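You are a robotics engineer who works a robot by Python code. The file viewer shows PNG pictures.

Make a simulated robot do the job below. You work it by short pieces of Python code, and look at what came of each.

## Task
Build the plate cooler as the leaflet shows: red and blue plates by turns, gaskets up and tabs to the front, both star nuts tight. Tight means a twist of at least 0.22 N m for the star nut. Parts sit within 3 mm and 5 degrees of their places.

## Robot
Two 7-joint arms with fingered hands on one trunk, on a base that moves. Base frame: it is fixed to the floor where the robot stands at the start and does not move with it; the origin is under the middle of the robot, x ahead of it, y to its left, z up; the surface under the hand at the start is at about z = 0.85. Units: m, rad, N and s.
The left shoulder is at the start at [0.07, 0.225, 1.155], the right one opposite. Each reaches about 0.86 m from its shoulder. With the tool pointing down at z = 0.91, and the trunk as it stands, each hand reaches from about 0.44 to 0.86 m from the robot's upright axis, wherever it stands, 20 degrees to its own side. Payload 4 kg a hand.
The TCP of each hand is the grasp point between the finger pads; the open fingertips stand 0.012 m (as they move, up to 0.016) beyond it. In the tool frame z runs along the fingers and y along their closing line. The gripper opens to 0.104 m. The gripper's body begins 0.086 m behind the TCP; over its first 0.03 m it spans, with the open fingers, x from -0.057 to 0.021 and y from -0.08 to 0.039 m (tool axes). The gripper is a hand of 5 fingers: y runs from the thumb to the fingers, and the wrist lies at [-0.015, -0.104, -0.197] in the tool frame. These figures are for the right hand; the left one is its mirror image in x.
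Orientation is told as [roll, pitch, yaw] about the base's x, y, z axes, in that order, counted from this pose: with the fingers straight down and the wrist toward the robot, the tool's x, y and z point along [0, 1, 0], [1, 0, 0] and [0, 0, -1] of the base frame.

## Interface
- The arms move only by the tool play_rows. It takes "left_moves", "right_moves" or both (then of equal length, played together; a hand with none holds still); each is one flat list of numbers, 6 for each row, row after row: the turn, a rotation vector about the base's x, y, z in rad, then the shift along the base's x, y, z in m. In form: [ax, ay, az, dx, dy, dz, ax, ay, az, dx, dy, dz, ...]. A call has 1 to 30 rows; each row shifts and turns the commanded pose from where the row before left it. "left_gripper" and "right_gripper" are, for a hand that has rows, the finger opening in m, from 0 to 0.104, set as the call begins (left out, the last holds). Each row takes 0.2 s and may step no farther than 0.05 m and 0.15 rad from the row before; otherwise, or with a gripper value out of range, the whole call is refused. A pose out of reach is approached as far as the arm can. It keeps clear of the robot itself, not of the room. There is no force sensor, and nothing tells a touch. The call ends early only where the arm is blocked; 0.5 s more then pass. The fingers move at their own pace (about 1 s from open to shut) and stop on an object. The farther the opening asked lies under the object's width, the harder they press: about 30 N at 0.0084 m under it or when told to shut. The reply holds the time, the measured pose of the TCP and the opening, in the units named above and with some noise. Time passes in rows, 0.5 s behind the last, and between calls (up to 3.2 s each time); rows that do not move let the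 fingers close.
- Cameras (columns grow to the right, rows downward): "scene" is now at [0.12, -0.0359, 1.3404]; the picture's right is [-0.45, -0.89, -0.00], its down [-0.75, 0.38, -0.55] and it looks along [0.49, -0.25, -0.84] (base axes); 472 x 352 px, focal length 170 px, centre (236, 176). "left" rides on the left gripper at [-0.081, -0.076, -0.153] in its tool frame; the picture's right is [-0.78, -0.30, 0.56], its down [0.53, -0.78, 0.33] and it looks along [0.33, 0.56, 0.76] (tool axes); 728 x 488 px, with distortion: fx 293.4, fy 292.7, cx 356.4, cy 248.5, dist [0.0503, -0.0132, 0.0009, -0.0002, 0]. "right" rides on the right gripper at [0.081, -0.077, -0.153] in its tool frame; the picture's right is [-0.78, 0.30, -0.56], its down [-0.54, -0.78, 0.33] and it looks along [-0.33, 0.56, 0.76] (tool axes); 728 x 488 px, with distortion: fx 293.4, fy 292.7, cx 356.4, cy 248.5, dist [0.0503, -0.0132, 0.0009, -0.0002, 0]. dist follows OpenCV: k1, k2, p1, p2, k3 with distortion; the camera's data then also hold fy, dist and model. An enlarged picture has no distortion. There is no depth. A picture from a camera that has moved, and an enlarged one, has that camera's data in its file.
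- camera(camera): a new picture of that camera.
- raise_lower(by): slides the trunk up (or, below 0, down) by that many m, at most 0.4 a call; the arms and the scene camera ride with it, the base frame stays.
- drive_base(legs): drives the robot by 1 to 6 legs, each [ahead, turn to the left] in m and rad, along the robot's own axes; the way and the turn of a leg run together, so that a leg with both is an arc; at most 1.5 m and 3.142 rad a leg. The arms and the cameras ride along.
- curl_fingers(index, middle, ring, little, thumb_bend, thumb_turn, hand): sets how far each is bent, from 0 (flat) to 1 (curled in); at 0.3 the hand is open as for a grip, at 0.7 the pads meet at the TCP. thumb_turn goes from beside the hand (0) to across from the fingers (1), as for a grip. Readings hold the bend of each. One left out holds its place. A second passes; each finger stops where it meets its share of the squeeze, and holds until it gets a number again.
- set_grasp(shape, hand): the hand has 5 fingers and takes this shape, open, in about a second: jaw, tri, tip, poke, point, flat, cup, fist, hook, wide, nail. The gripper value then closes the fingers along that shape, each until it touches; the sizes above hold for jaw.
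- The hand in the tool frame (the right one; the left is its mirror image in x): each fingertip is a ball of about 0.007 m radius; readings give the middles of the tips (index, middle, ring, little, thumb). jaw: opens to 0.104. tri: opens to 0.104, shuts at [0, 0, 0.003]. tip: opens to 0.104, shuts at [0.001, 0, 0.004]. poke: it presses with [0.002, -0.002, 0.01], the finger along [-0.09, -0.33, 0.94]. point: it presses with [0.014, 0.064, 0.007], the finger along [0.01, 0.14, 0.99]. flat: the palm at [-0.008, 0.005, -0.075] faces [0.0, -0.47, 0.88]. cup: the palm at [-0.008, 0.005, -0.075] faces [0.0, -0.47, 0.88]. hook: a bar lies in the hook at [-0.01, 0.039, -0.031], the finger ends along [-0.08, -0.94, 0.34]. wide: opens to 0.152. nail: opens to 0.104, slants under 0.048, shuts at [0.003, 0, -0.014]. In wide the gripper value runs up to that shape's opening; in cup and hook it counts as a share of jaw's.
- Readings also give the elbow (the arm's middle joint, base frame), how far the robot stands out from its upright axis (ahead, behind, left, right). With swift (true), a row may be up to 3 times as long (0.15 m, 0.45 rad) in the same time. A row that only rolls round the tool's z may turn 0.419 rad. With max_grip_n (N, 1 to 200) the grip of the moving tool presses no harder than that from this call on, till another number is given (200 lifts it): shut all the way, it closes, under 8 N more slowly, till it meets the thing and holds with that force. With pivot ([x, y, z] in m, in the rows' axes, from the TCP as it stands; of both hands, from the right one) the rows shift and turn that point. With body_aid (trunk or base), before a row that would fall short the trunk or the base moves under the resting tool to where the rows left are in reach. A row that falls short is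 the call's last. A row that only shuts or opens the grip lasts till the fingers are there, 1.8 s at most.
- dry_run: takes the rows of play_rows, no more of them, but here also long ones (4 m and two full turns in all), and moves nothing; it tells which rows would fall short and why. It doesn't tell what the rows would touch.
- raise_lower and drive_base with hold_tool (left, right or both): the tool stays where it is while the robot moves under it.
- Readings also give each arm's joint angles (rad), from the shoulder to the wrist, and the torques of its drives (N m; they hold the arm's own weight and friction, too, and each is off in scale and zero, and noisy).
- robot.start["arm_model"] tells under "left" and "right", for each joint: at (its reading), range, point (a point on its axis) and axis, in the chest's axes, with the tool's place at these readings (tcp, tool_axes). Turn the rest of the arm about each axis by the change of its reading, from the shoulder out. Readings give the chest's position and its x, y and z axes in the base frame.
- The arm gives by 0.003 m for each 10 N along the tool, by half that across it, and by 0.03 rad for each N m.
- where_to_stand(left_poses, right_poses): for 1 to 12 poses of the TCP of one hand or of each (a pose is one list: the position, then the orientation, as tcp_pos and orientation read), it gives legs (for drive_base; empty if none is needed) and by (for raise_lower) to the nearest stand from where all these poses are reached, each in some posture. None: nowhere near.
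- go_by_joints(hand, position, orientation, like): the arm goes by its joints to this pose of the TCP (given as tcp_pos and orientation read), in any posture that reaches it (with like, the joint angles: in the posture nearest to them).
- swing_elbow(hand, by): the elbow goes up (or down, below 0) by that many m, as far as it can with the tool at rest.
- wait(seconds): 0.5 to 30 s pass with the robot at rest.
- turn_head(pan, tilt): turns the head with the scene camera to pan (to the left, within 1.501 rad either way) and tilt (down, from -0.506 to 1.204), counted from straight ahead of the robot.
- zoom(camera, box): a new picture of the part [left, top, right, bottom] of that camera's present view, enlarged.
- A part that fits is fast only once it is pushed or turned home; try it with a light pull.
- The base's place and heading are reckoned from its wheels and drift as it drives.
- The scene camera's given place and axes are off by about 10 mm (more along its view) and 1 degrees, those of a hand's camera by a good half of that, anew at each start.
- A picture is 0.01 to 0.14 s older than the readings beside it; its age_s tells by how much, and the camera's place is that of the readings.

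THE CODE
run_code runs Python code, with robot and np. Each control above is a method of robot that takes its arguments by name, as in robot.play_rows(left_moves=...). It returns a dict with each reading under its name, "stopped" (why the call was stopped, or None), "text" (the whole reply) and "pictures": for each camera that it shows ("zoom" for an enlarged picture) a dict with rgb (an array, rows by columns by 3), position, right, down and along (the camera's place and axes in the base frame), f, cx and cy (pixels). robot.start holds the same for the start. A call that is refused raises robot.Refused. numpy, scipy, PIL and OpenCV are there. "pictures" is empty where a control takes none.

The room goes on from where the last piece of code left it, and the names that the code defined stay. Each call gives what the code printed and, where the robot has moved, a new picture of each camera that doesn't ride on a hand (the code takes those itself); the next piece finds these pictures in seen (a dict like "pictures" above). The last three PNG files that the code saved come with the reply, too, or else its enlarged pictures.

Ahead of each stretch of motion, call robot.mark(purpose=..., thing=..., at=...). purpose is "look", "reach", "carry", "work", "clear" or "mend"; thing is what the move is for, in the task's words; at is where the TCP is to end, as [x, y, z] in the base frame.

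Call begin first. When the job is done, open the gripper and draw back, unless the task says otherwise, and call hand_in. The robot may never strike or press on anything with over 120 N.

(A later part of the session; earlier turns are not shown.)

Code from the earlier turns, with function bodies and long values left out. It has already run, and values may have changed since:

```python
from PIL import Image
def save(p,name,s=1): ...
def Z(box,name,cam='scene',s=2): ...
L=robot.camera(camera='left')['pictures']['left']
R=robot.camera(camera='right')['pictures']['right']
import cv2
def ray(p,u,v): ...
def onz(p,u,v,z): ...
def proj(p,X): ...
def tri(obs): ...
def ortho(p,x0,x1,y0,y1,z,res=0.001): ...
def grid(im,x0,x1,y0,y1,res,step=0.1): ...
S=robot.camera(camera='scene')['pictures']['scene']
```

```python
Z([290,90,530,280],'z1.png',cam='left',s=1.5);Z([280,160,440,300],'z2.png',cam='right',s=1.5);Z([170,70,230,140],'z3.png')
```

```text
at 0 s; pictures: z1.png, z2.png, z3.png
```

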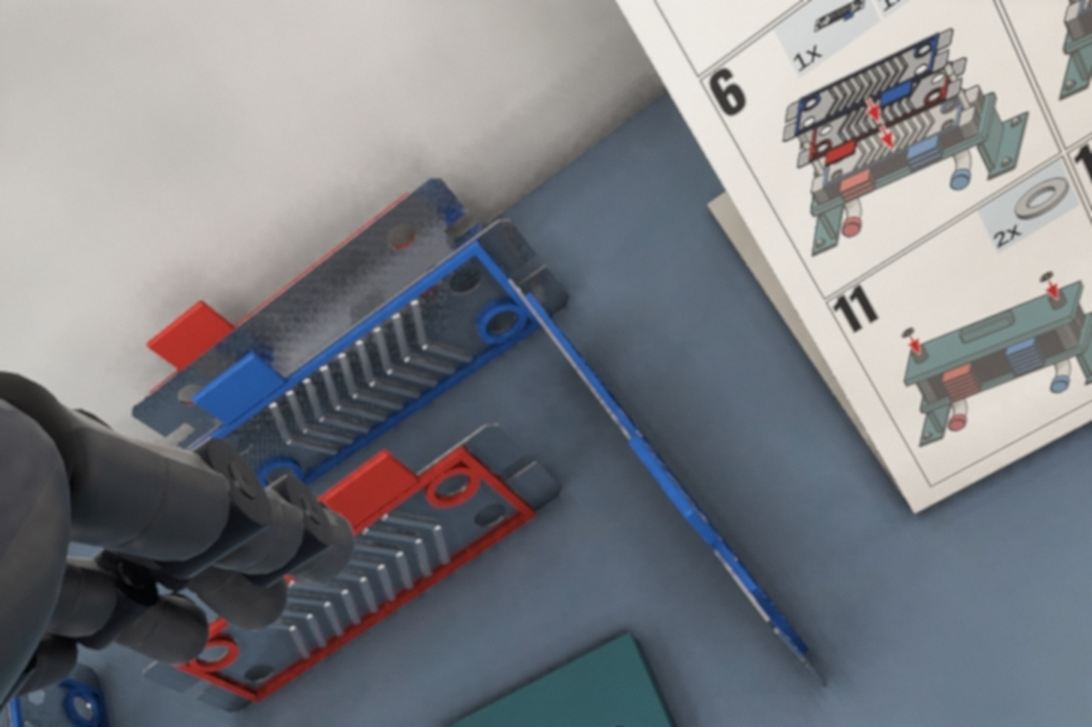

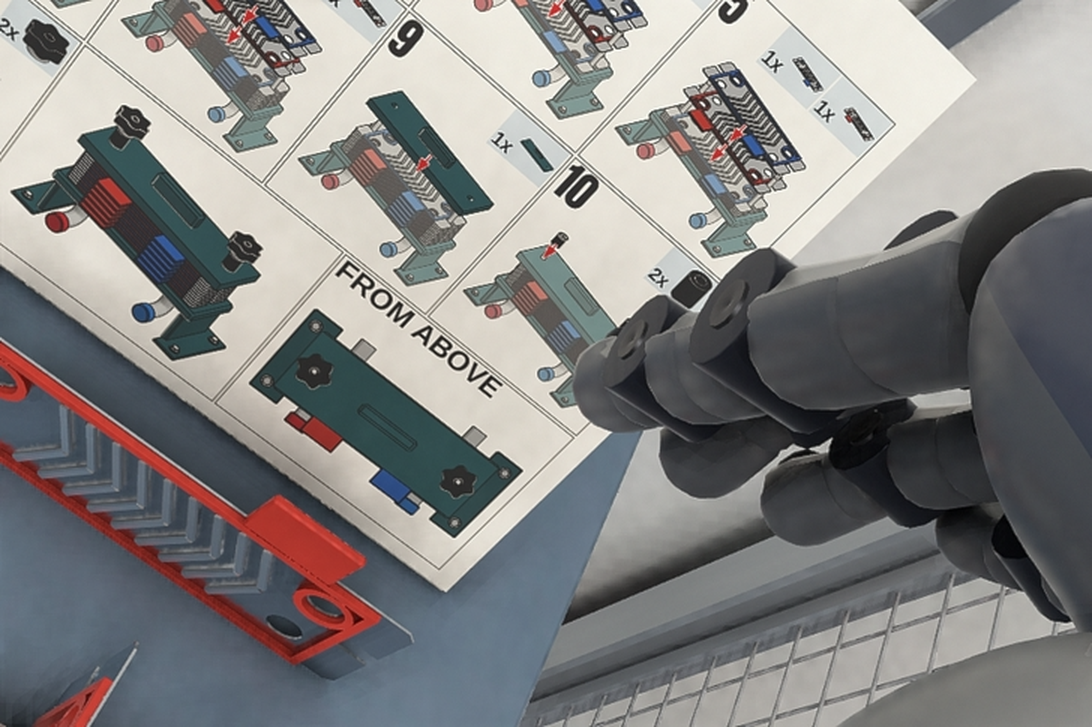

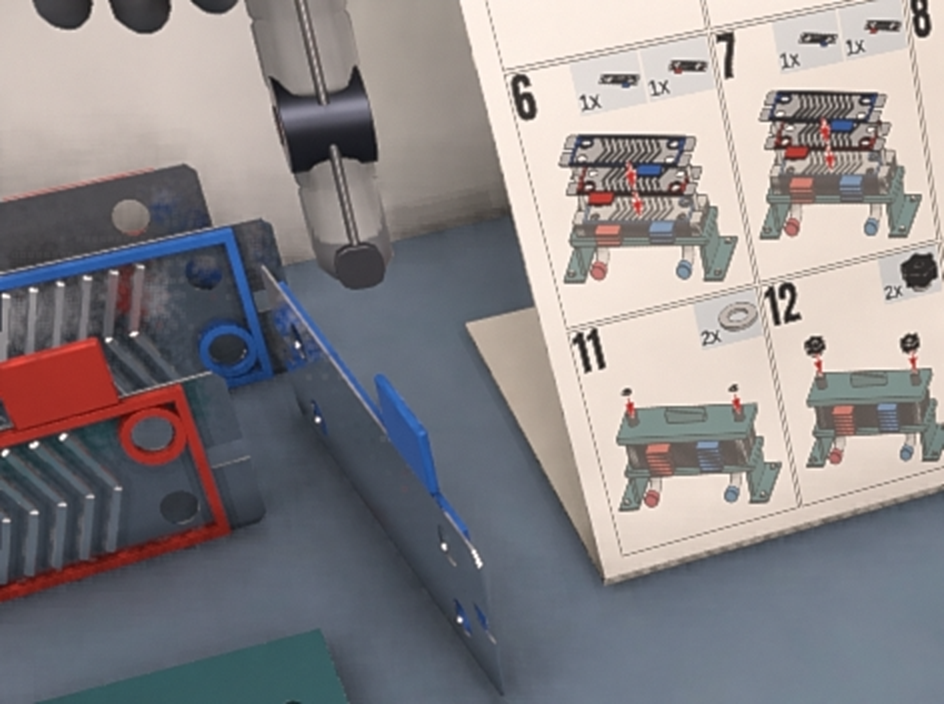

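```python
import time, os
print(os.getcwd(), os.listdir('.'))
from scipy.spatial.transform import Rotation as Rot
from scipy.optimize import least_squares
R0=np.array([[0,1,0],[1,0,0],[0,0,-1.]]).T
def o2R(o): return Rot.from_euler('xyz',o).as_matrix()@R0
def R2o(Rm): return Rot.from_matrix(Rm@R0.T).as_euler('xyz')
AM=robot.start['arm_model']
def rodr(a,t):
    K=np.array([[0,-a[2],a[1]],[a[2],0,-a[0]],[-a[1],a[0],0]]);return np.eye(3)+np.sin(t)*K+(1-np.cos(t))*K@K
AMn={h:dict(at=np.array(m['at']),pt=np.array(m['point']),ax=np.array(m['axis'])/np.linalg.norm(m['axis'],axis=1)[:,None],tcp=np.array(m['tcp']),R=Rot.from_matrix(np.array(m['tool_axes']).T).as_matrix(),rng=np.array(m['range'])) for h,m in AM.items()}
def fk(h,q,full=False):
    m=AMn[h];Rm=np.eye(3);t=np.zeros(3);pts=[];axs=[]
    for i in range(7):
        pts.append(Rm@m['pt'][i]+t);axs.append(Rm@m['ax'][i])
        Ri=rodr(m['ax'][i],q[i]-m['at'][i]);ti=m['pt'][i]-Ri@m['pt'][i]
        t=Rm@ti+t;Rm=Rm@Ri
    if full: return Rm@m['tcp']+t,Rm@m['R'],np.array(pts),np.array(axs)
    return Rm@m['tcp']+t,Rm@m['R']
for h in('left','right'):
    p,Rm,pts,axs=fk(h,np.zeros(7),True);print(h,p,Rm,pts,axs,sep='\n')
# triangulate a few points
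print('leaflet TL',tri([(S,191.5,35.5),(L,583/1.5,27/1.5)]))
print('leaflet TR',tri([(S,295.5,22),(R,663/1.5,264/1.5)]))
print('leaflet BL',tri([(S,213.5,127.5),(L,758/1.5,336/1.5),(R,243/1.5,216/1.5)]))
print('rod R',tri([(S,228.3,146),(L,924/1.5,692/1.5)]))
```

```text
/workdir/runs/start0 ['now.json', '.link', 'r.png', '.new', 'a.png', '.mark', 'c.png', '.shown', 'z3.png', 'z1.png', 'l.png', 'printed.txt', 'pics', 'z2.png', 'b.png']
left
[ 0.0347  0.21   -0.8605]
[[-0.0001  0.7988 -0.6015]
 [ 1.     -0.0001 -0.0002]
 [-0.0002 -0.6015 -0.7988]]
[[ 0.0698  0.1553  0.    ]
 [ 0.0698  0.2253 -0.    ]
 [ 0.0698  0.2252 -0.0991]
 [ 0.0898  0.2252 -0.33  ]
 [ 0.0698  0.2252 -0.4293]
 [ 0.0698  0.2251 -0.6401]
 [ 0.0698  0.225  -0.6951]]
[[ 0.     -1.      0.0002]
 [ 1.      0.      0.0002]
 [-0.0002  0.0003  1.    ]
 [ 0.0001 -1.      0.0003]
 [-0.0002  0.0003  1.    ]
 [ 0.0001 -1.      0.0004]
 [-0.0004  0.0003  1.    ]]
right
[ 0.0347 -0.21   -0.8603]
[[-0.0002  0.7987 -0.6017]
 [ 1.      0.     -0.0003]
 [-0.0002 -0.6017 -0.7987]]
[[ 0.0698 -0.1547  0.0001]
 [ 0.0698 -0.2247  0.0001]
 [ 0.0699 -0.2247 -0.0989]
 [ 0.0899 -0.2248 -0.33  ]
 [ 0.07   -0.2249 -0.4291]
 [ 0.07   -0.2249 -0.6399]
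 [ 0.07   -0.225  -0.6949]]
[[ 0.     -1.      0.0002]
 [-1.     -0.0001 -0.0002]
 [ 0.0001 -0.0003 -1.    ]
 [ 0.0001 -1.      0.0003]
 [ 0.0001 -0.0003 -1.    ]
 [ 0.0001 -1.      0.0003]
 [ 0.0001 -0.0003 -1.    ]]
leaflet TL (array([ 0.7819, -0.224 ,  1.1224]), [0.01181230313101914, 0.011812303131019213])
leaflet TR (array([ 0.7956, -0.6545,  1.099 ]), [0.010520875858102427, 0.01052087585810252])
leaflet BL (array([ 0.6289, -0.2126,  0.8709]), [0.01732640754897951, 0.01381478959995264, 0.0037585388846393883])
rod R (array([ 0.3846, -0.1623,  1.0279]), [0.011831503586971362, 0.011831503586971302])
at 0 s; pictures: none, as the robot has not moved
```

```python
import pickle
SIZE={'scene':(472,352),'left':(728,488),'right':(728,488)}
def state():
    r=robot.camera(camera='scene'); return r
def mosaic(cam,n=3,box=None,k=None):
    """undistorted high-res view, tiled from zooms"""
    W,H=SIZE[cam]
    r=robot.camera(camera=cam);b=r['pictures'][cam]
    box=box or [0,0,W,H]
    k=k or n
    tw,th=W/k,H/k
    nx=int(np.ceil((box[2]-box[0])/(tw*0.92)-1e-6));ny=int(np.ceil((box[3]-box[1])/(th*0.92)-1e-6))
    xs=np.linspace(box[0],max(box[0],box[2]-tw),nx) if nx>1 else [min(max(0,(box[0]+box[2]-tw)/2),W-tw)]
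    ys=np.linspace(box[1],max(box[1],box[3]-th),ny) if ny>1 else [min(max(0,(box[1]+box[3]-th)/2),H-th)]
    tiles=[]
    for y in ys:
        for x in xs:
            tiles.append(robot.zoom(camera=cam,box=[float(x),float(y),float(x+tw),float(y+th)])['pictures']['zoom'])
    return r,b,tiles
t0=time.time()
r,b,tiles=mosaic('right',3)
print(time.time()-t0,r['time_s'],[k for k in r])
print({k:v for k,v in b.items() if k!='rgb'})
for t in tiles: print({k:v for k,v in t.items() if k!='rgb'})
```

```text
Traceback (most recent call last):
  File "code10", line 23, in <module>
    print(time.time()-t0,r['time_s'],[k for k in r])
                         ~^^^^^^^^^^
KeyError: 'time_s'
at 0 s; pictures: 038_zoom.png, 039_zoom.png, 040_zoom.png
```

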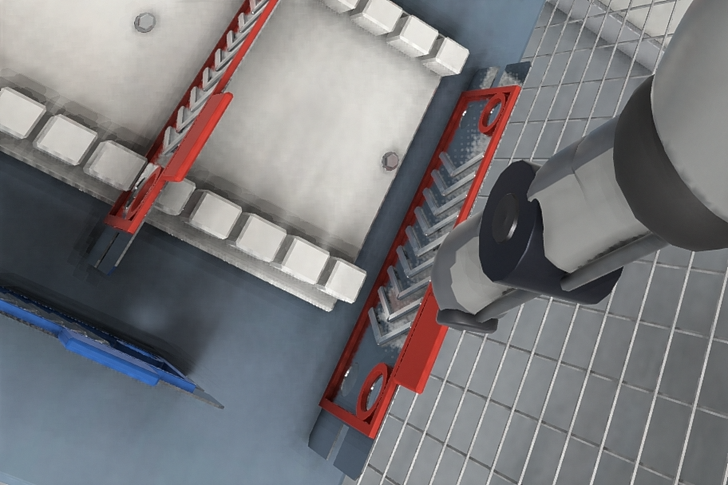

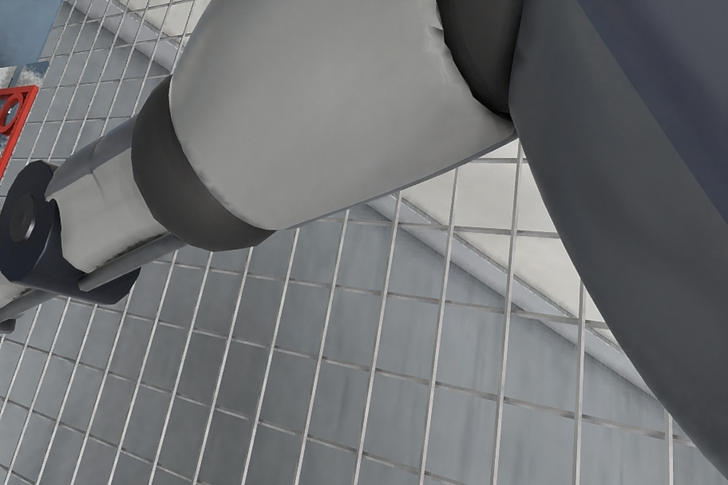

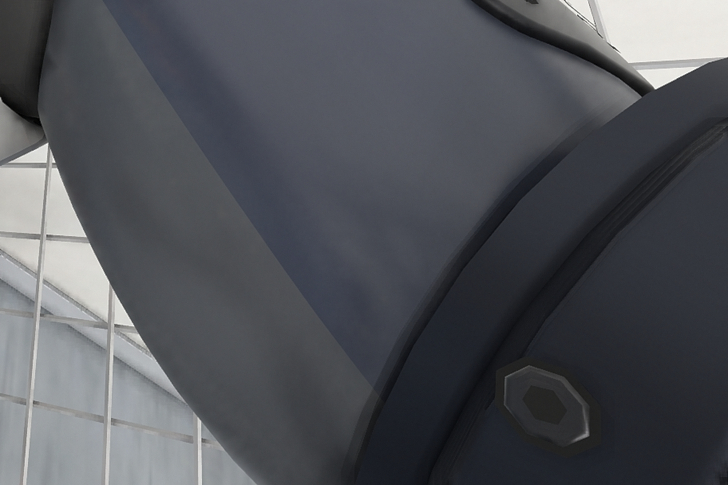

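```python
print(r.keys(), r['text'])
print({k:v for k,v in b.items() if k!='rgb'})
for t in tiles: print({k:v for k,v in t.items() if k!='rgb'})
t0=time.time(); z=robot.zoom(camera='right',box=[100,100,221,181]);print(time.time()-t0,z['text'])
Image.fromarray(b['rgb'][:8,:8]).save('a.png')
```

```text
dict_keys(['stopped', 'text', 'taken', 'pictures']) taken
{'position': array([ 0.2917, -0.4049,  1.4019]), 'right': array([ 0.2971, -0.7763,  0.556 ]), 'down': array([-0.7765, -0.5353, -0.3326]), 'along': array([ 0.5558, -0.3329, -0.7618]), 'f': 293.4, 'cx': 356.4, 'cy': 248.5, 'fy': 292.7, 'dist': array([ 0.0503, -0.0132,  0.0009, -0.0002,  0.    ]), 'model': 'radial', 'age_s': 0.088}
{'position': array([ 0.2917, -0.4049,  1.4019]), 'right': array([ 0.2971, -0.7763,  0.556 ]), 'down': array([-0.7765, -0.5353, -0.3326]), 'along': array([ 0.5558, -0.3329, -0.7618]), 'f': 894.6, 'cx': 1051.8, 'cy': 737.3, 'age_s': 0.088}
{'position': array([ 0.2917, -0.4049,  1.4019]), 'right': array([ 0.2971, -0.7763,  0.556 ]), 'down': array([-0.7765, -0.5353, -0.3326]), 'along': array([ 0.5558, -0.3329, -0.7618]), 'f': 896.5, 'cx': 581.8, 'cy': 742.2, 'age_s': 0.088}
{'position': array([ 0.2917, -0.4049,  1.4019]), 'right': array([ 0.2971, -0.7763,  0.556 ]), 'down': array([-0.7765, -0.5353, -0.3326]), 'along': array([ 0.5558, -0.3329, -0.7618]), 'f': 898.2, 'cx': 100.1, 'cy': 743.0, 'age_s': 0.088}
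{'position': array([ 0.2917, -0.4049,  1.4019]), 'right': array([ 0.2971, -0.7763,  0.556 ]), 'down': array([-0.7765, -0.5353, -0.3326]), 'along': array([ 0.5558, -0.3329, -0.7618]), 'f': 896.0, 'cx': -369.8, 'cy': 737.6, 'age_s': 0.088}
{'position': array([ 0.2917, -0.4049,  1.4019]), 'right': array([ 0.2971, -0.7763,  0.556 ]), 'down': array([-0.7765, -0.5353, -0.3326]), 'along': array([ 0.5558, -0.3329, -0.7618]), 'f': 885.7, 'cx': 1047.8, 'cy': 417.4, 'age_s': 0.088}
{'position': array([ 0.2917, -0.4049,  1.4019]), 'right': array([ 0.2971, -0.7763,  0.556 ]), 'down': array([-0.7765, -0.5353, -0.3326]), 'along': array([ 0.5558, -0.3329, -0.7618]), 'f': 880.9, 'cx': 578.5, 'cy': 417.3, 'age_s': 0.088}
{'position': array([ 0.2917, -0.4049,  1.4019]), 'right': array([ 0.2971, -0.7763,  0.556 ]), 'down': array([-0.7765, -0.5353, -0.3326]), 'along': array([ 0.5558, -0.3329, -0.7618]), 'f': 880.9, 'cx': 104.8, 'cy': 417.3, 'age_s': 0.088}
{'position': array([ 0.2917, -0.4049,  1.4019]), 'right': array([ 0.2971, -0.7763,  0.556 ]), 'down': array([-0.7765, -0.5353, -0.3326]), 'along': array([ 0.5558, -0.3329, -0.7618]), 'f': 887.0, 'cx': -365.3, 'cy': 417.5, 'age_s': 0.088}
{'position': array([ 0.2917, -0.4049,  1.4019]), 'right': array([ 0.2971, -0.7763,  0.556 ]), 'down': array([-0.7765, -0.5353, -0.3326]), 'along': array([ 0.5558, -0.3329, -0.7618]), 'f': 886.1, 'cx': 1048.1, 'cy': 95.1, 'age_s': 0.088}
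{'position': array([ 0.2917, -0.4049,  1.4019]), 'right': array([ 0.2971, -0.7763,  0.556 ]), 'down': array([-0.7765, -0.5353, -0.3326]), 'along': array([ 0.5558, -0.3329, -0.7618]), 'f': 881.3, 'cx': 578.6, 'cy': 95.0, 'age_s': 0.088}
{'position': array([ 0.2917, -0.4049,  1.4019]), 'right': array([ 0.2971, -0.7763,  0.556 ]), 'down': array([-0.7765, -0.5353, -0.3326]), 'along': array([ 0.5558, -0.3329, -0.7618]), 'f': 880.9, 'cx': 104.7, 'cy': 95.0, 'age_s': 0.088}
{'position': array([ 0.2917, -0.4049,  1.4019]), 'right': array([ 0.2971, -0.7763,  0.556 ]), 'down': array([-0.7765, -0.5353, -0.3326]), 'along': array([ 0.5558, -0.3329, -0.7618]), 'f': 887.4, 'cx': -365.7, 'cy': 95.0, 'age_s': 0.088}
{'position': array([ 0.2917, -0.4049,  1.4019]), 'right': array([ 0.2971, -0.7763,  0.556 ]), 'down': array([-0.7765, -0.5353, -0.3326]), 'along': array([ 0.5558, -0.3329, -0.7618]), 'f': 895.0, 'cx': 1051.7, 'cy': -223.5, 'age_s': 0.088}
{'position': array([ 0.2917, -0.4049,  1.4019]), 'right': array([ 0.2971, -0.7763,  0.556 ]), 'down': array([-0.7765, -0.5353, -0.3326]), 'along': array([ 0.5558, -0.3329, -0.7618]), 'f': 897.1, 'cx': 582.0, 'cy': -229.0, 'age_s': 0.088}
{'position': array([ 0.2917, -0.4049,  1.4019]), 'right': array([ 0.2971, -0.7763,  0.556 ]), 'down': array([-0.7765, -0.5353, -0.3326]), 'along': array([ 0.5558, -0.3329, -0.7618]), 'f': 899.2, 'cx': 99.8, 'cy': -230.0, 'age_s': 0.088}
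{'position': array([ 0.2917, -0.4049,  1.4019]), 'right': array([ 0.2971, -0.7763,  0.556 ]), 'down': array([-0.7765, -0.5353, -0.3326]), 'along': array([ 0.5558, -0.3329, -0.7618]), 'f': 896.0, 'cx': -369.2, 'cy': -223.7, 'age_s': 0.088}
1.6267023086547852 6.05 times; it has an f, cx and cy of its own
at 0 s; pictures: a.png
```

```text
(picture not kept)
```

```python
def stitch(tiles,f=None):
    f=f or float(np.median([t['f'] for t in tiles]))
    x0=min((-0.5-t['cx'])/t['f'] for t in tiles);x1=max((t['rgb'].shape[1]-t['cx'])/t['f'] for t in tiles)
    y0=min((-0.5-t['cy'])/t['f'] for t in tiles);y1=max((t['rgb'].shape[0]-t['cy'])/t['f'] for t in tiles)
    W=int((x1-x0)*f);H=int((y1-y0)*f);cx=-x0*f;cy=-y0*f
    acc=np.zeros((H,W,3),np.float32);w=np.zeros((H,W),np.float32)
    for t in tiles:
        s=f/t['f'];M=np.array([[s,0,cx-s*t['cx']],[0,s,cy-s*t['cy']]])
        h_,w_=t['rgb'].shape[:2]
        m=np.minimum(np.minimum(np.arange(h_),np.arange(h_)[::-1])[:,None],np.minimum(np.arange(w_),np.arange(w_)[::-1])[None,:]).astype(np.float32)**3+1e-3
        a=cv2.warpAffine(t['rgb'].astype(np.float32),M,(W,H),flags=cv2.INTER_CUBIC,borderMode=cv2.BORDER_REPLICATE);mm=cv2.warpAffine(m,M,(W,H))
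        acc+=a*mm[...,None];w+=mm
    t=tiles[0]
    return dict(rgb=np.clip(acc/np.maximum(w,1e-9)[...,None],0,255).astype(np.uint8),f=f,cx=cx,cy=cy,position=t['position'],right=t['right'],down=t['down'],along=t['along'])
V={}
LAST=robot.start
def shot(name,cam,k=3,box=None):
    r,b,tiles=mosaic(cam,k,box)
    p=stitch(tiles);p['cam']=cam;p['st']={k_:v for k_,v in LAST.items() if k_ not in('pictures','text','arm_model')};p['name']=name
    V[name]=p
    pickle.dump(p,open('v_%s.pk'%name,'wb'))
    return p
p=stitch(tiles);p['cam']='right';p['name']='r0';p['st']={k_:v for k_,v in LAST.items() if k_ not in('pictures','text','arm_model')};V['r0']=p
shot('l0','left',3,[240,0,728,488]);shot('s0','scene',6,[70,15,390,280])
for n in('r0','l0','s0'): save(V[n],n+'.png');print(V[n]['rgb'].shape)
```

```text
(1447, 2152, 3)
(1447, 1448, 3)
(1589, 1919, 3)
at 0 s; pictures: l0.png, s0.png
```

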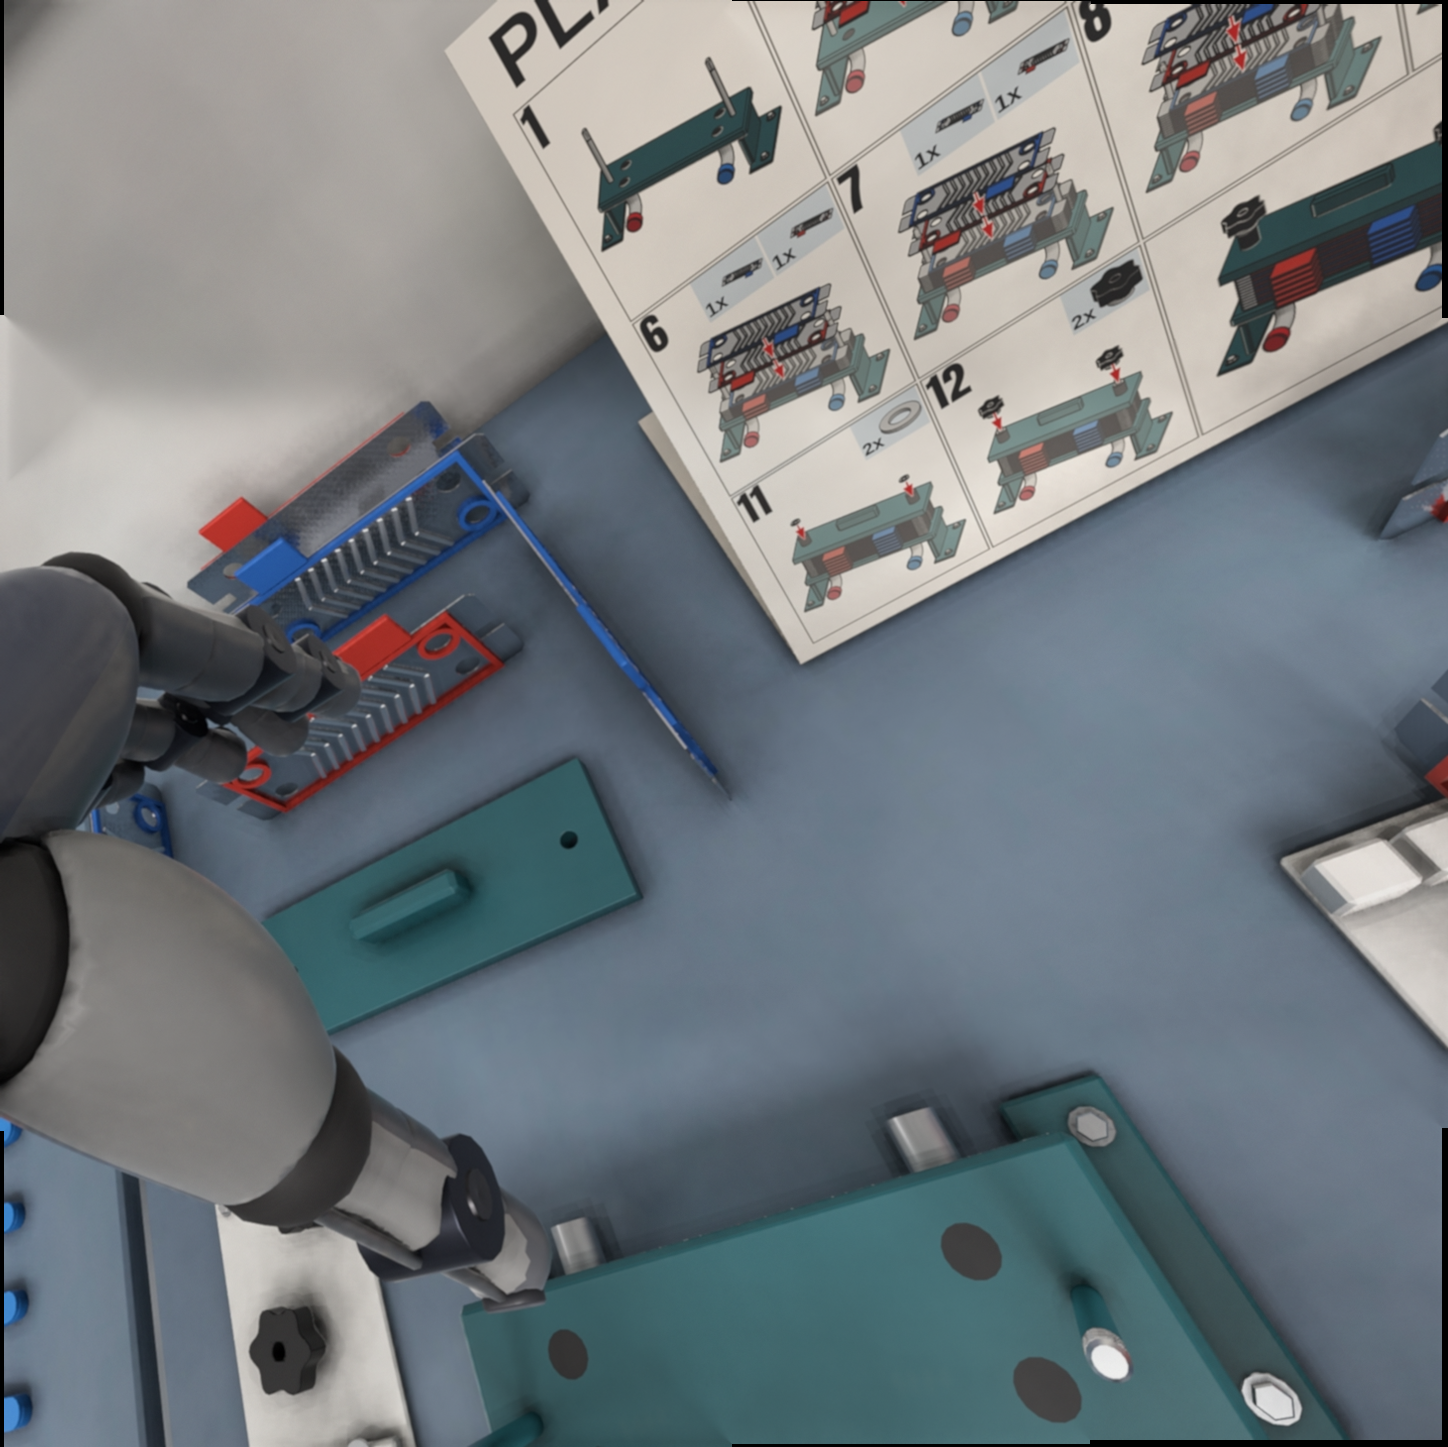

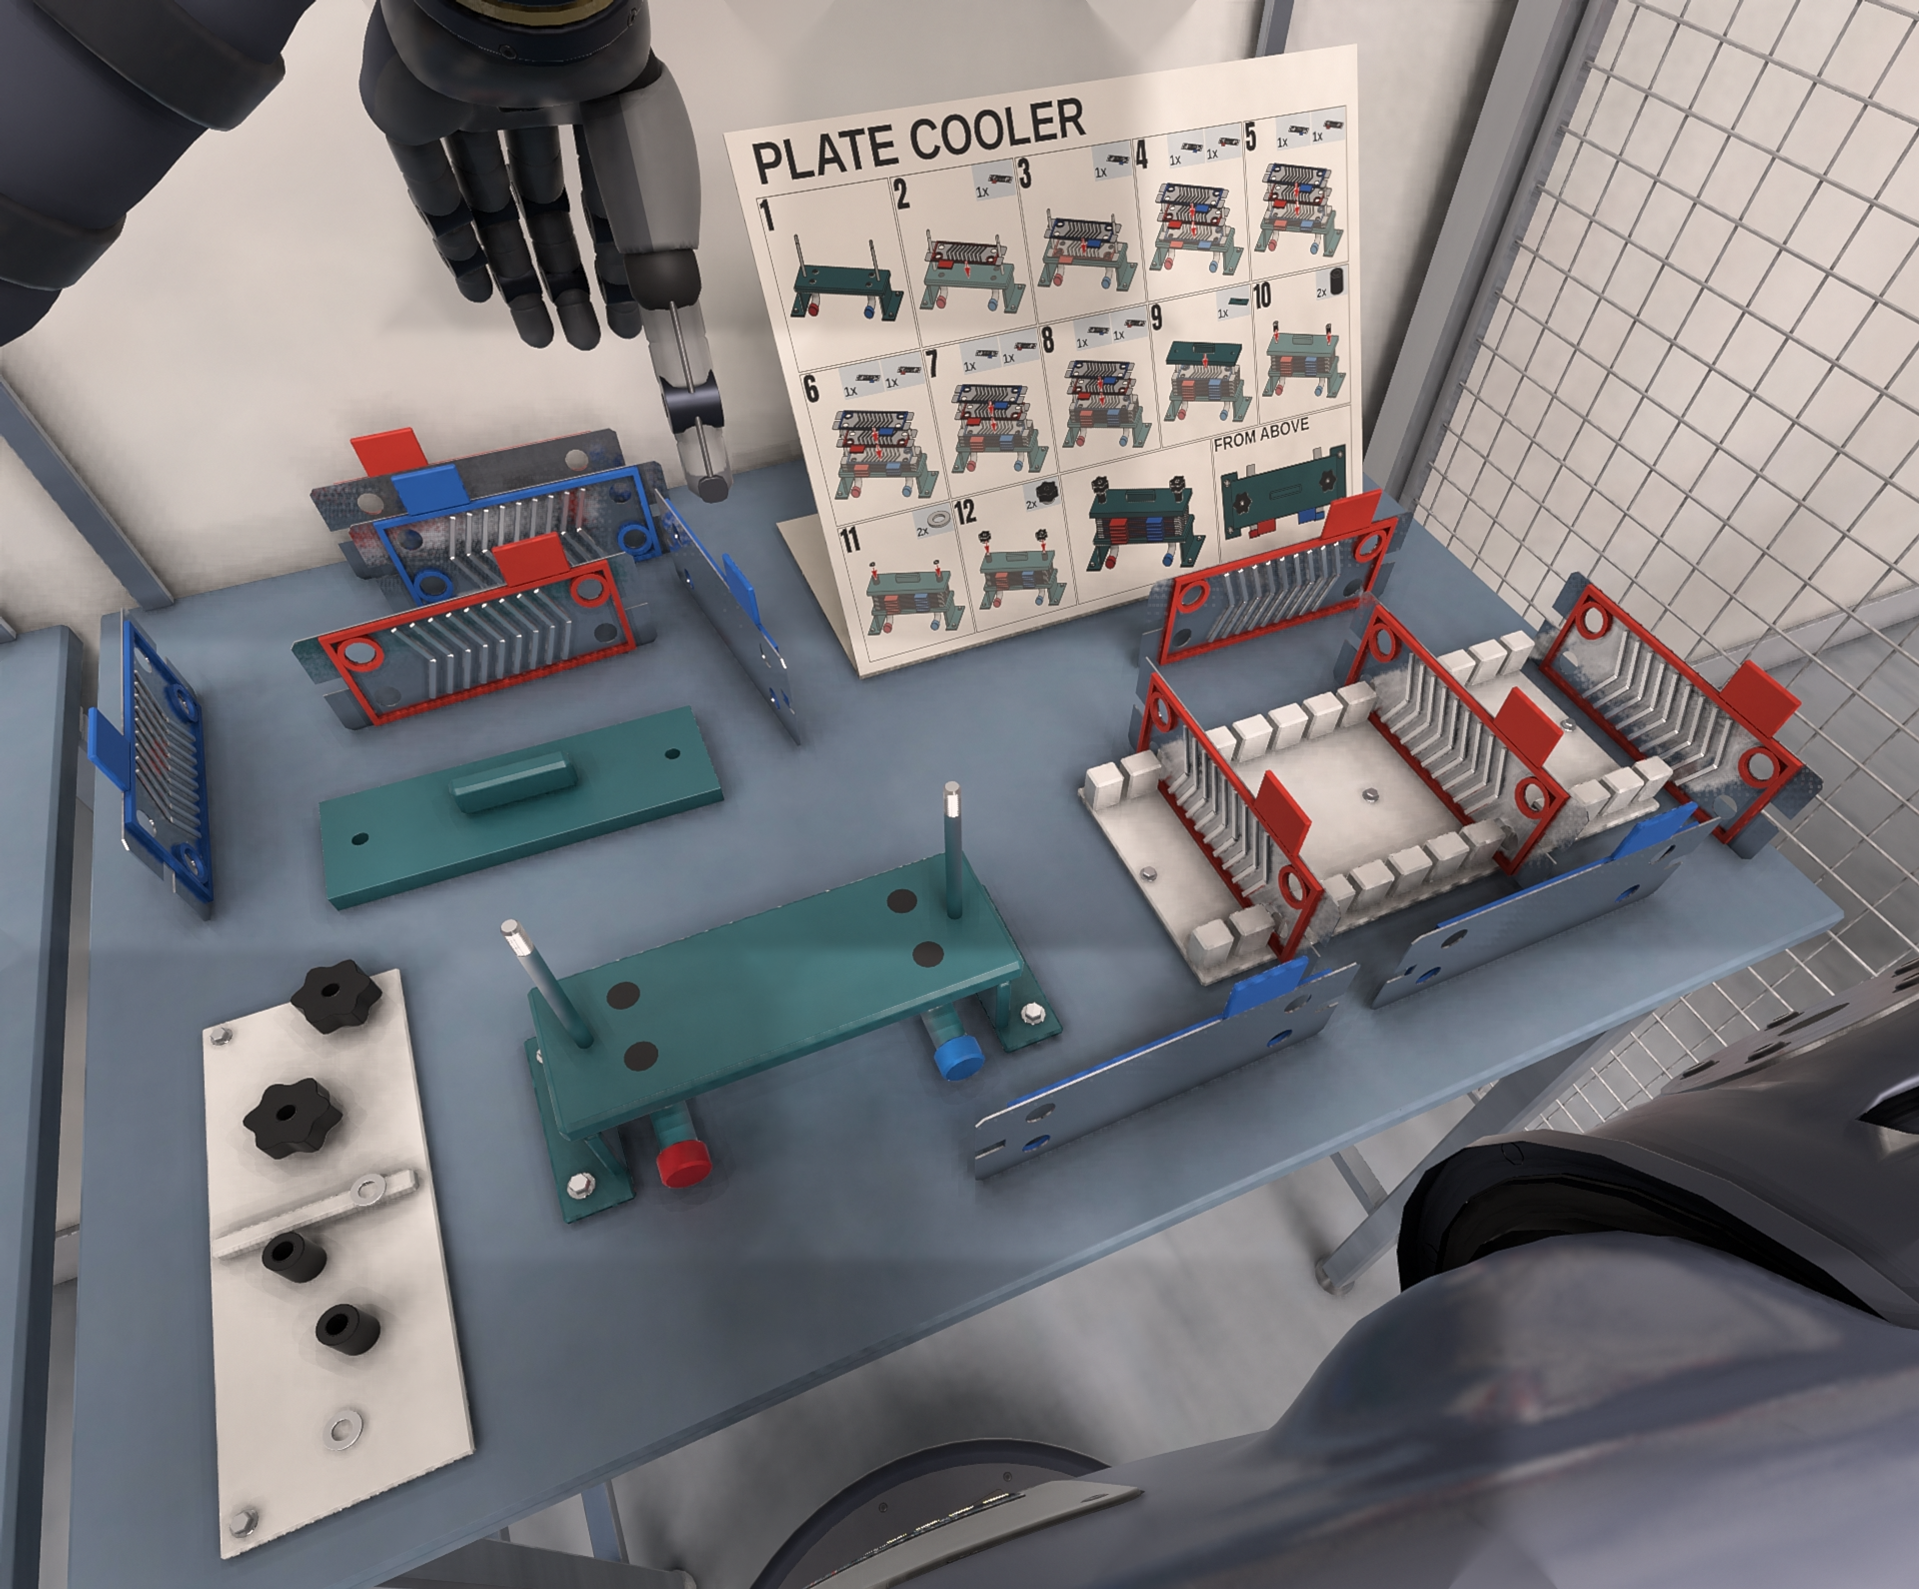

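View /workdir/runs/start0/r0.png

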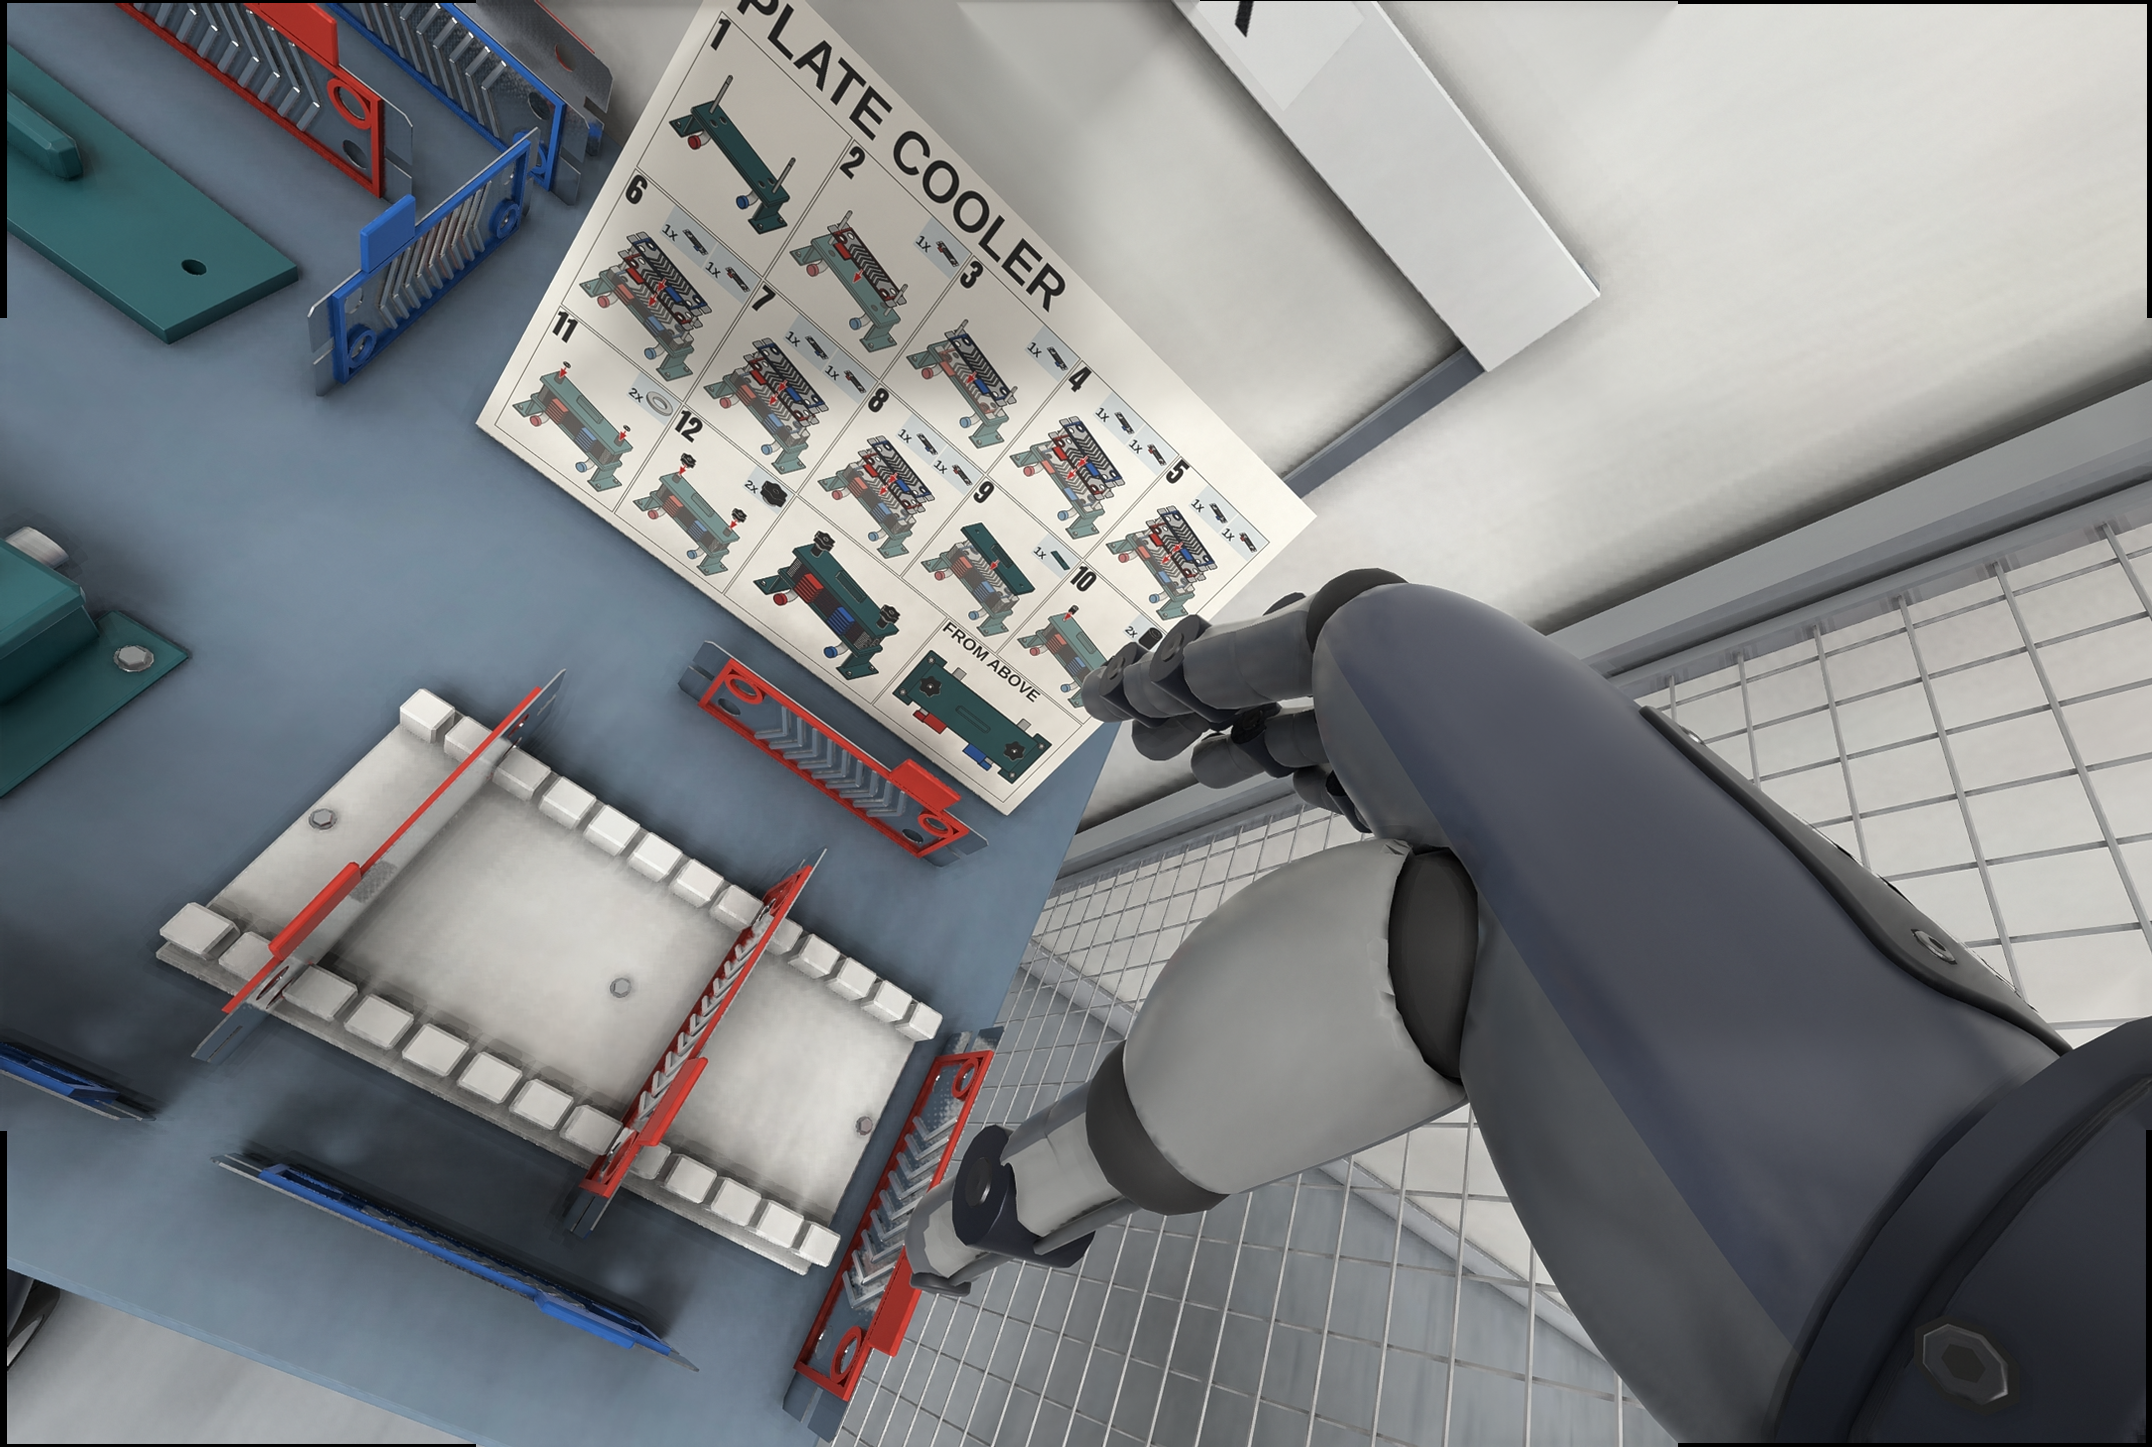

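```python
from scipy.sparse import lil_matrix
OBS={}  # (view,pt)->(u,v,sigma)
def add(view,**kw):
    for k,v in kw.items(): OBS[(view,k)]=(v[0],v[1],v[2] if len(v)>2 else 1.5)
add('s0',lBL=(860,677),lTL=(723,132),lTR=(1357,44),cvHR=(672,753),cvRR=(691,707),bRF=(1033,1013),pRR=(901,901),pRF=(928,954),pLR=(623,995),rodR=(952,787),rk1=(1148,874),rk2=(1371,795),rk3=(1568,724),nut2=(289,1111),lFoot=(777,524))
add('l0',lBL=(801,663),lTL=(445,50),cvHR=(569,840),cvRR=(578,758),bRR=(1092,1126),bRF=(1272,1398),pRR=(971,1251),pRF=(1047,1390),pLR=(568,1354),rodR=(1108,1362),nut2=(278,1351),lFoot=(639,422))
add('r0',lBL=(476,424),lTR=(1316,516),cvHR=(193,266),cvRR=(297,265),bRR=(133,657),rk1=(322,818),rk2=(621,987),rk3=(865,1125),lBR=(1007,813))
MOUNT={c:np.zeros(6) for c in('scene','left','right')}
STAND={0:np.zeros(3)}
for v in V.values(): v['stand']=0;v['d']=np.zeros(6)
PT={}
def camR(p): return np.stack([p['right'],p['down'],p['along']],1)
def fixR(M):
    u,s,vt=np.linalg.svd(M);return u@vt
def standT(s):
    return Rot.from_rotvec([0,0,s[2]]).as_matrix(),np.array([s[0],s[1],0])
def truepose(p,m,s,d):
    Rc=fixR(camR(p));t=np.array(p['position'],float)
    t=t+Rc@(m[:3]+d[:3]);Rc=Rc@Rot.from_rotvec(m[3:]+d[3:]).as_matrix()
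    Rs,ts=standT(s);return Rs@Rc,Rs@t+ts
def cal(p):
    Rc,t=truepose(p,MOUNT[p['cam']],STAND[p['stand']],p.get('d',np.zeros(6)))
    q=dict(p);q.update(position=t,right=Rc[:,0],down=Rc[:,1],along=Rc[:,2]);return q
ZPRI={}
def bundle(verbose=True,views=None):
    obs=[(k,v) for k,v in OBS.items() if views is None or k[0] in views]
    cnt={}
    for (vw,pt),_ in obs: cnt.setdefault(pt,[]).append(vw)
    pts=[p for p in cnt if len(cnt[p])>=2]
    obs=[o for o in obs if o[0][1] in pts]
    vs=sorted({o[0][0] for o in obs});ss=sorted({V[v]['stand'] for v in vs}-{0})
    for p in pts:
        if p not in PT: PT[p]=tri([(cal(V[v]),*OBS[(v,p)][:2]) for v in cnt[p]])[0]
    cams=['scene','left','right'];iv={v:18+6*i for i,v in enumerate(vs)};n=18+6*len(vs);isd={s:n+3*i for i,s in enumerate(ss)};n+=3*len(ss);n0=n
    ip={p:i for i,p in enumerate(pts)}
    x=np.concatenate([MOUNT[c] for c in cams]+[V[v]['d'] for v in vs]+[STAND[s] for s in ss]+[PT[p] for p in pts])
    sig=np.concatenate([[.01,.01,.015,.0175,.0175,.0175],[.006]*3+[.01]*3,[.006]*3+[.01]*3]+[[.0006]*3+[.0015]*3 for v in vs]+[[.05,.05,.05] for s in ss])
    G={v:(np.array([ip[o[0][1]] for o in obs if o[0][0]==v]),np.array([o[1] for o in obs if o[0][0]==v])) for v in vs}
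    zp=[(ip[p],*ZPRI[p]) for p in ZPRI if p in ip]
    def rv(x,v):
        p=V[v];c=cams.index(p['cam']);s=x[isd[p['stand']]:isd[p['stand']]+3] if p['stand'] else np.zeros(3)
        Rc,t=truepose(p,x[6*c:6*c+6],s,x[iv[v]:iv[v]+6]);idx,uv=G[v]
        C=(x[n0:].reshape(-1,3)[idx]-t)@Rc
        return (C[:,:2]/C[:,2:]*p['f']+[p['cx'],p['cy']]-uv[:,:2])/uv[:,2:]
    for it in range(12):
        H=np.zeros((len(x),len(x)));g=np.zeros(len(x));cost=0
        for v in vs:
            p=V[v];c=cams.index(p['cam']);r=rv(x,v);idx=G[v][0]
            w=1/np.sqrt(1+(r**2).sum(1)/4);cost+=(np.log1p((r**2).sum(1)/4)*4).sum()
            ci=list(range(6*c,6*c+6))+list(range(iv[v],iv[v]+6))+(list(range(isd[p['stand']],isd[p['stand']]+3)) if p['stand'] else [])
            Jc=np.zeros((len(r),2,len(ci)))
            for j,k in enumerate(ci):
                x2=x.copy();x2[k]+=1e-6;Jc[:,:,j]=(rv(x2,v)-r)/1e-6
            Jp=np.zeros((len(r),2,3))
            for j in range(3):
                x2=x.copy();x2[n0+j::3]+=1e-6;Jp[:,:,j]=(rv(x2,v)-r)/1e-6
            Jc*=w[:,None,None];Jp*=w[:,None,None];rw=r*w[:,None]
            H[np.ix_(ci,ci)]+=np.einsum('nai,naj->ij',Jc,Jc);g[ci]+=np.einsum('nai,na->i',Jc,rw)
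            for a,k in enumerate(idx):
                sl=slice(n0+3*k,n0+3*k+3);H[sl,sl]+=Jp[a].T@Jp[a];g[sl]+=Jp[a].T@rw[a]
                B=Jc[a].T@Jp[a];H[ci,sl]+=B;H[sl,ci]+=B.T
        H[np.arange(n0),np.arange(n0)]+=1/sig**2;g[:n0]+=x[:n0]/sig**2
        for k,z,s_ in zp: H[n0+3*k+2,n0+3*k+2]+=1/s_**2;g[n0+3*k+2]+=(x[n0+3*k+2]-z)/s_**2
        H[np.arange(n0,len(x)),np.arange(n0,len(x))]+=1.0
        dx=np.linalg.solve(H,-g);x=x+dx
        if np.abs(dx).max()<2e-5:break
    sd=np.sqrt(np.diag(np.linalg.inv(H)))
    for i,c in enumerate(cams): MOUNT[c]=x[6*i:6*i+6].copy()
    for v in vs: V[v]['d']=x[iv[v]:iv[v]+6].copy()
    for s in ss: STAND[s]=x[isd[s]:isd[s]+3].copy()
    for p in pts: PT[p]=x[n0+3*ip[p]:n0+3*ip[p]+3].copy()
    if verbose:
        print('iters',it,'cost',cost,'nobs',len(obs))
        for i,c in enumerate(cams): print(c,MOUNT[c],'sd',sd[6*i:6*i+6])
        for s in ss: print('stand',s,STAND[s],sd[isd[s]:isd[s]+3])
        for v in vs:
            r=rv(x,v)*G[v][1][:,2:];e=np.linalg.norm(r,axis=1)
            print(v,len(e),'med %.2f'%np.median(e),'d',V[v]['d'],[(pts[k],round(ee,1)) for k,ee in zip(G[v][0],e) if ee>3.5 and pts[k][0]!='_'])
        for p in pts:
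            if p[0]!='_':print(p,PT[p],sd[n0+3*ip[p]:n0+3*ip[p]+3])
bundle()
```

```text
iters 6 cost 4.009687980028478 nobs 35
scene [ 0.0066 -0.0002 -0.0059 -0.0041  0.027   0.0033] sd [0.0051 0.0072 0.0066 0.0094 0.0073 0.0073]
left [-0.0015  0.0002  0.001   0.0033 -0.0114  0.0037] sd [0.0045 0.0047 0.0048 0.008  0.0073 0.0067]
right [-0.0005 -0.0004  0.0009 -0.0015  0.0015 -0.007 ] sd [0.0054 0.005  0.0044 0.0076 0.008  0.0066]
l0 12 med 0.31 d [-0.      0.      0.      0.0001 -0.0003  0.0001] []
r0 8 med 0.23 d [-0.     -0.      0.     -0.      0.     -0.0002] []
s0 15 med 0.37 d [ 0.     -0.     -0.     -0.      0.0002  0.    ] []
lBL [ 0.6226 -0.2185  0.8745] [0.0091 0.0055 0.0129]
lTL [ 0.7614 -0.2268  1.1291] [0.0167 0.0054 0.0091]
lTR [ 0.7378 -0.6317  1.1267] [0.0141 0.0116 0.009 ]
cvHR [ 0.6016 -0.0845  0.8834] [0.0089 0.0069 0.013 ]
cvRR [ 0.6384 -0.1078  0.8816] [0.0097 0.0067 0.0131]
bRF [ 0.3408 -0.1944  0.8776] [0.0051 0.0053 0.0122]
pRR [ 0.4    -0.1486  0.9342] [0.0052 0.0055 0.0108]
pRF [ 0.3652 -0.1463  0.9347] [0.005  0.0055 0.0107]
pLR [ 0.4093 -0.0101  0.9346] [0.0054 0.0077 0.0108]
rodR [ 0.3816 -0.1682  1.0248] [0.0048 0.005  0.0086]
rk1 [ 0.3919 -0.2993  0.8772] [0.0053 0.0052 0.0119]
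rk2 [ 0.3816 -0.456   0.8771] [0.0054 0.0069 0.012 ]
rk3 [ 0.3713 -0.6121  0.8776] [0.0057 0.0099 0.0123]
nut2 [0.4462 0.1507 0.8969] [0.0063 0.0116 0.0121]
lFoot [ 0.8051 -0.2307  0.8742] [0.0162 0.006  0.0159]
bRR [ 0.4178 -0.1995  0.8769] [0.0055 0.0052 0.0122]
at 0 s; pictures: none, as the robot has not moved
```

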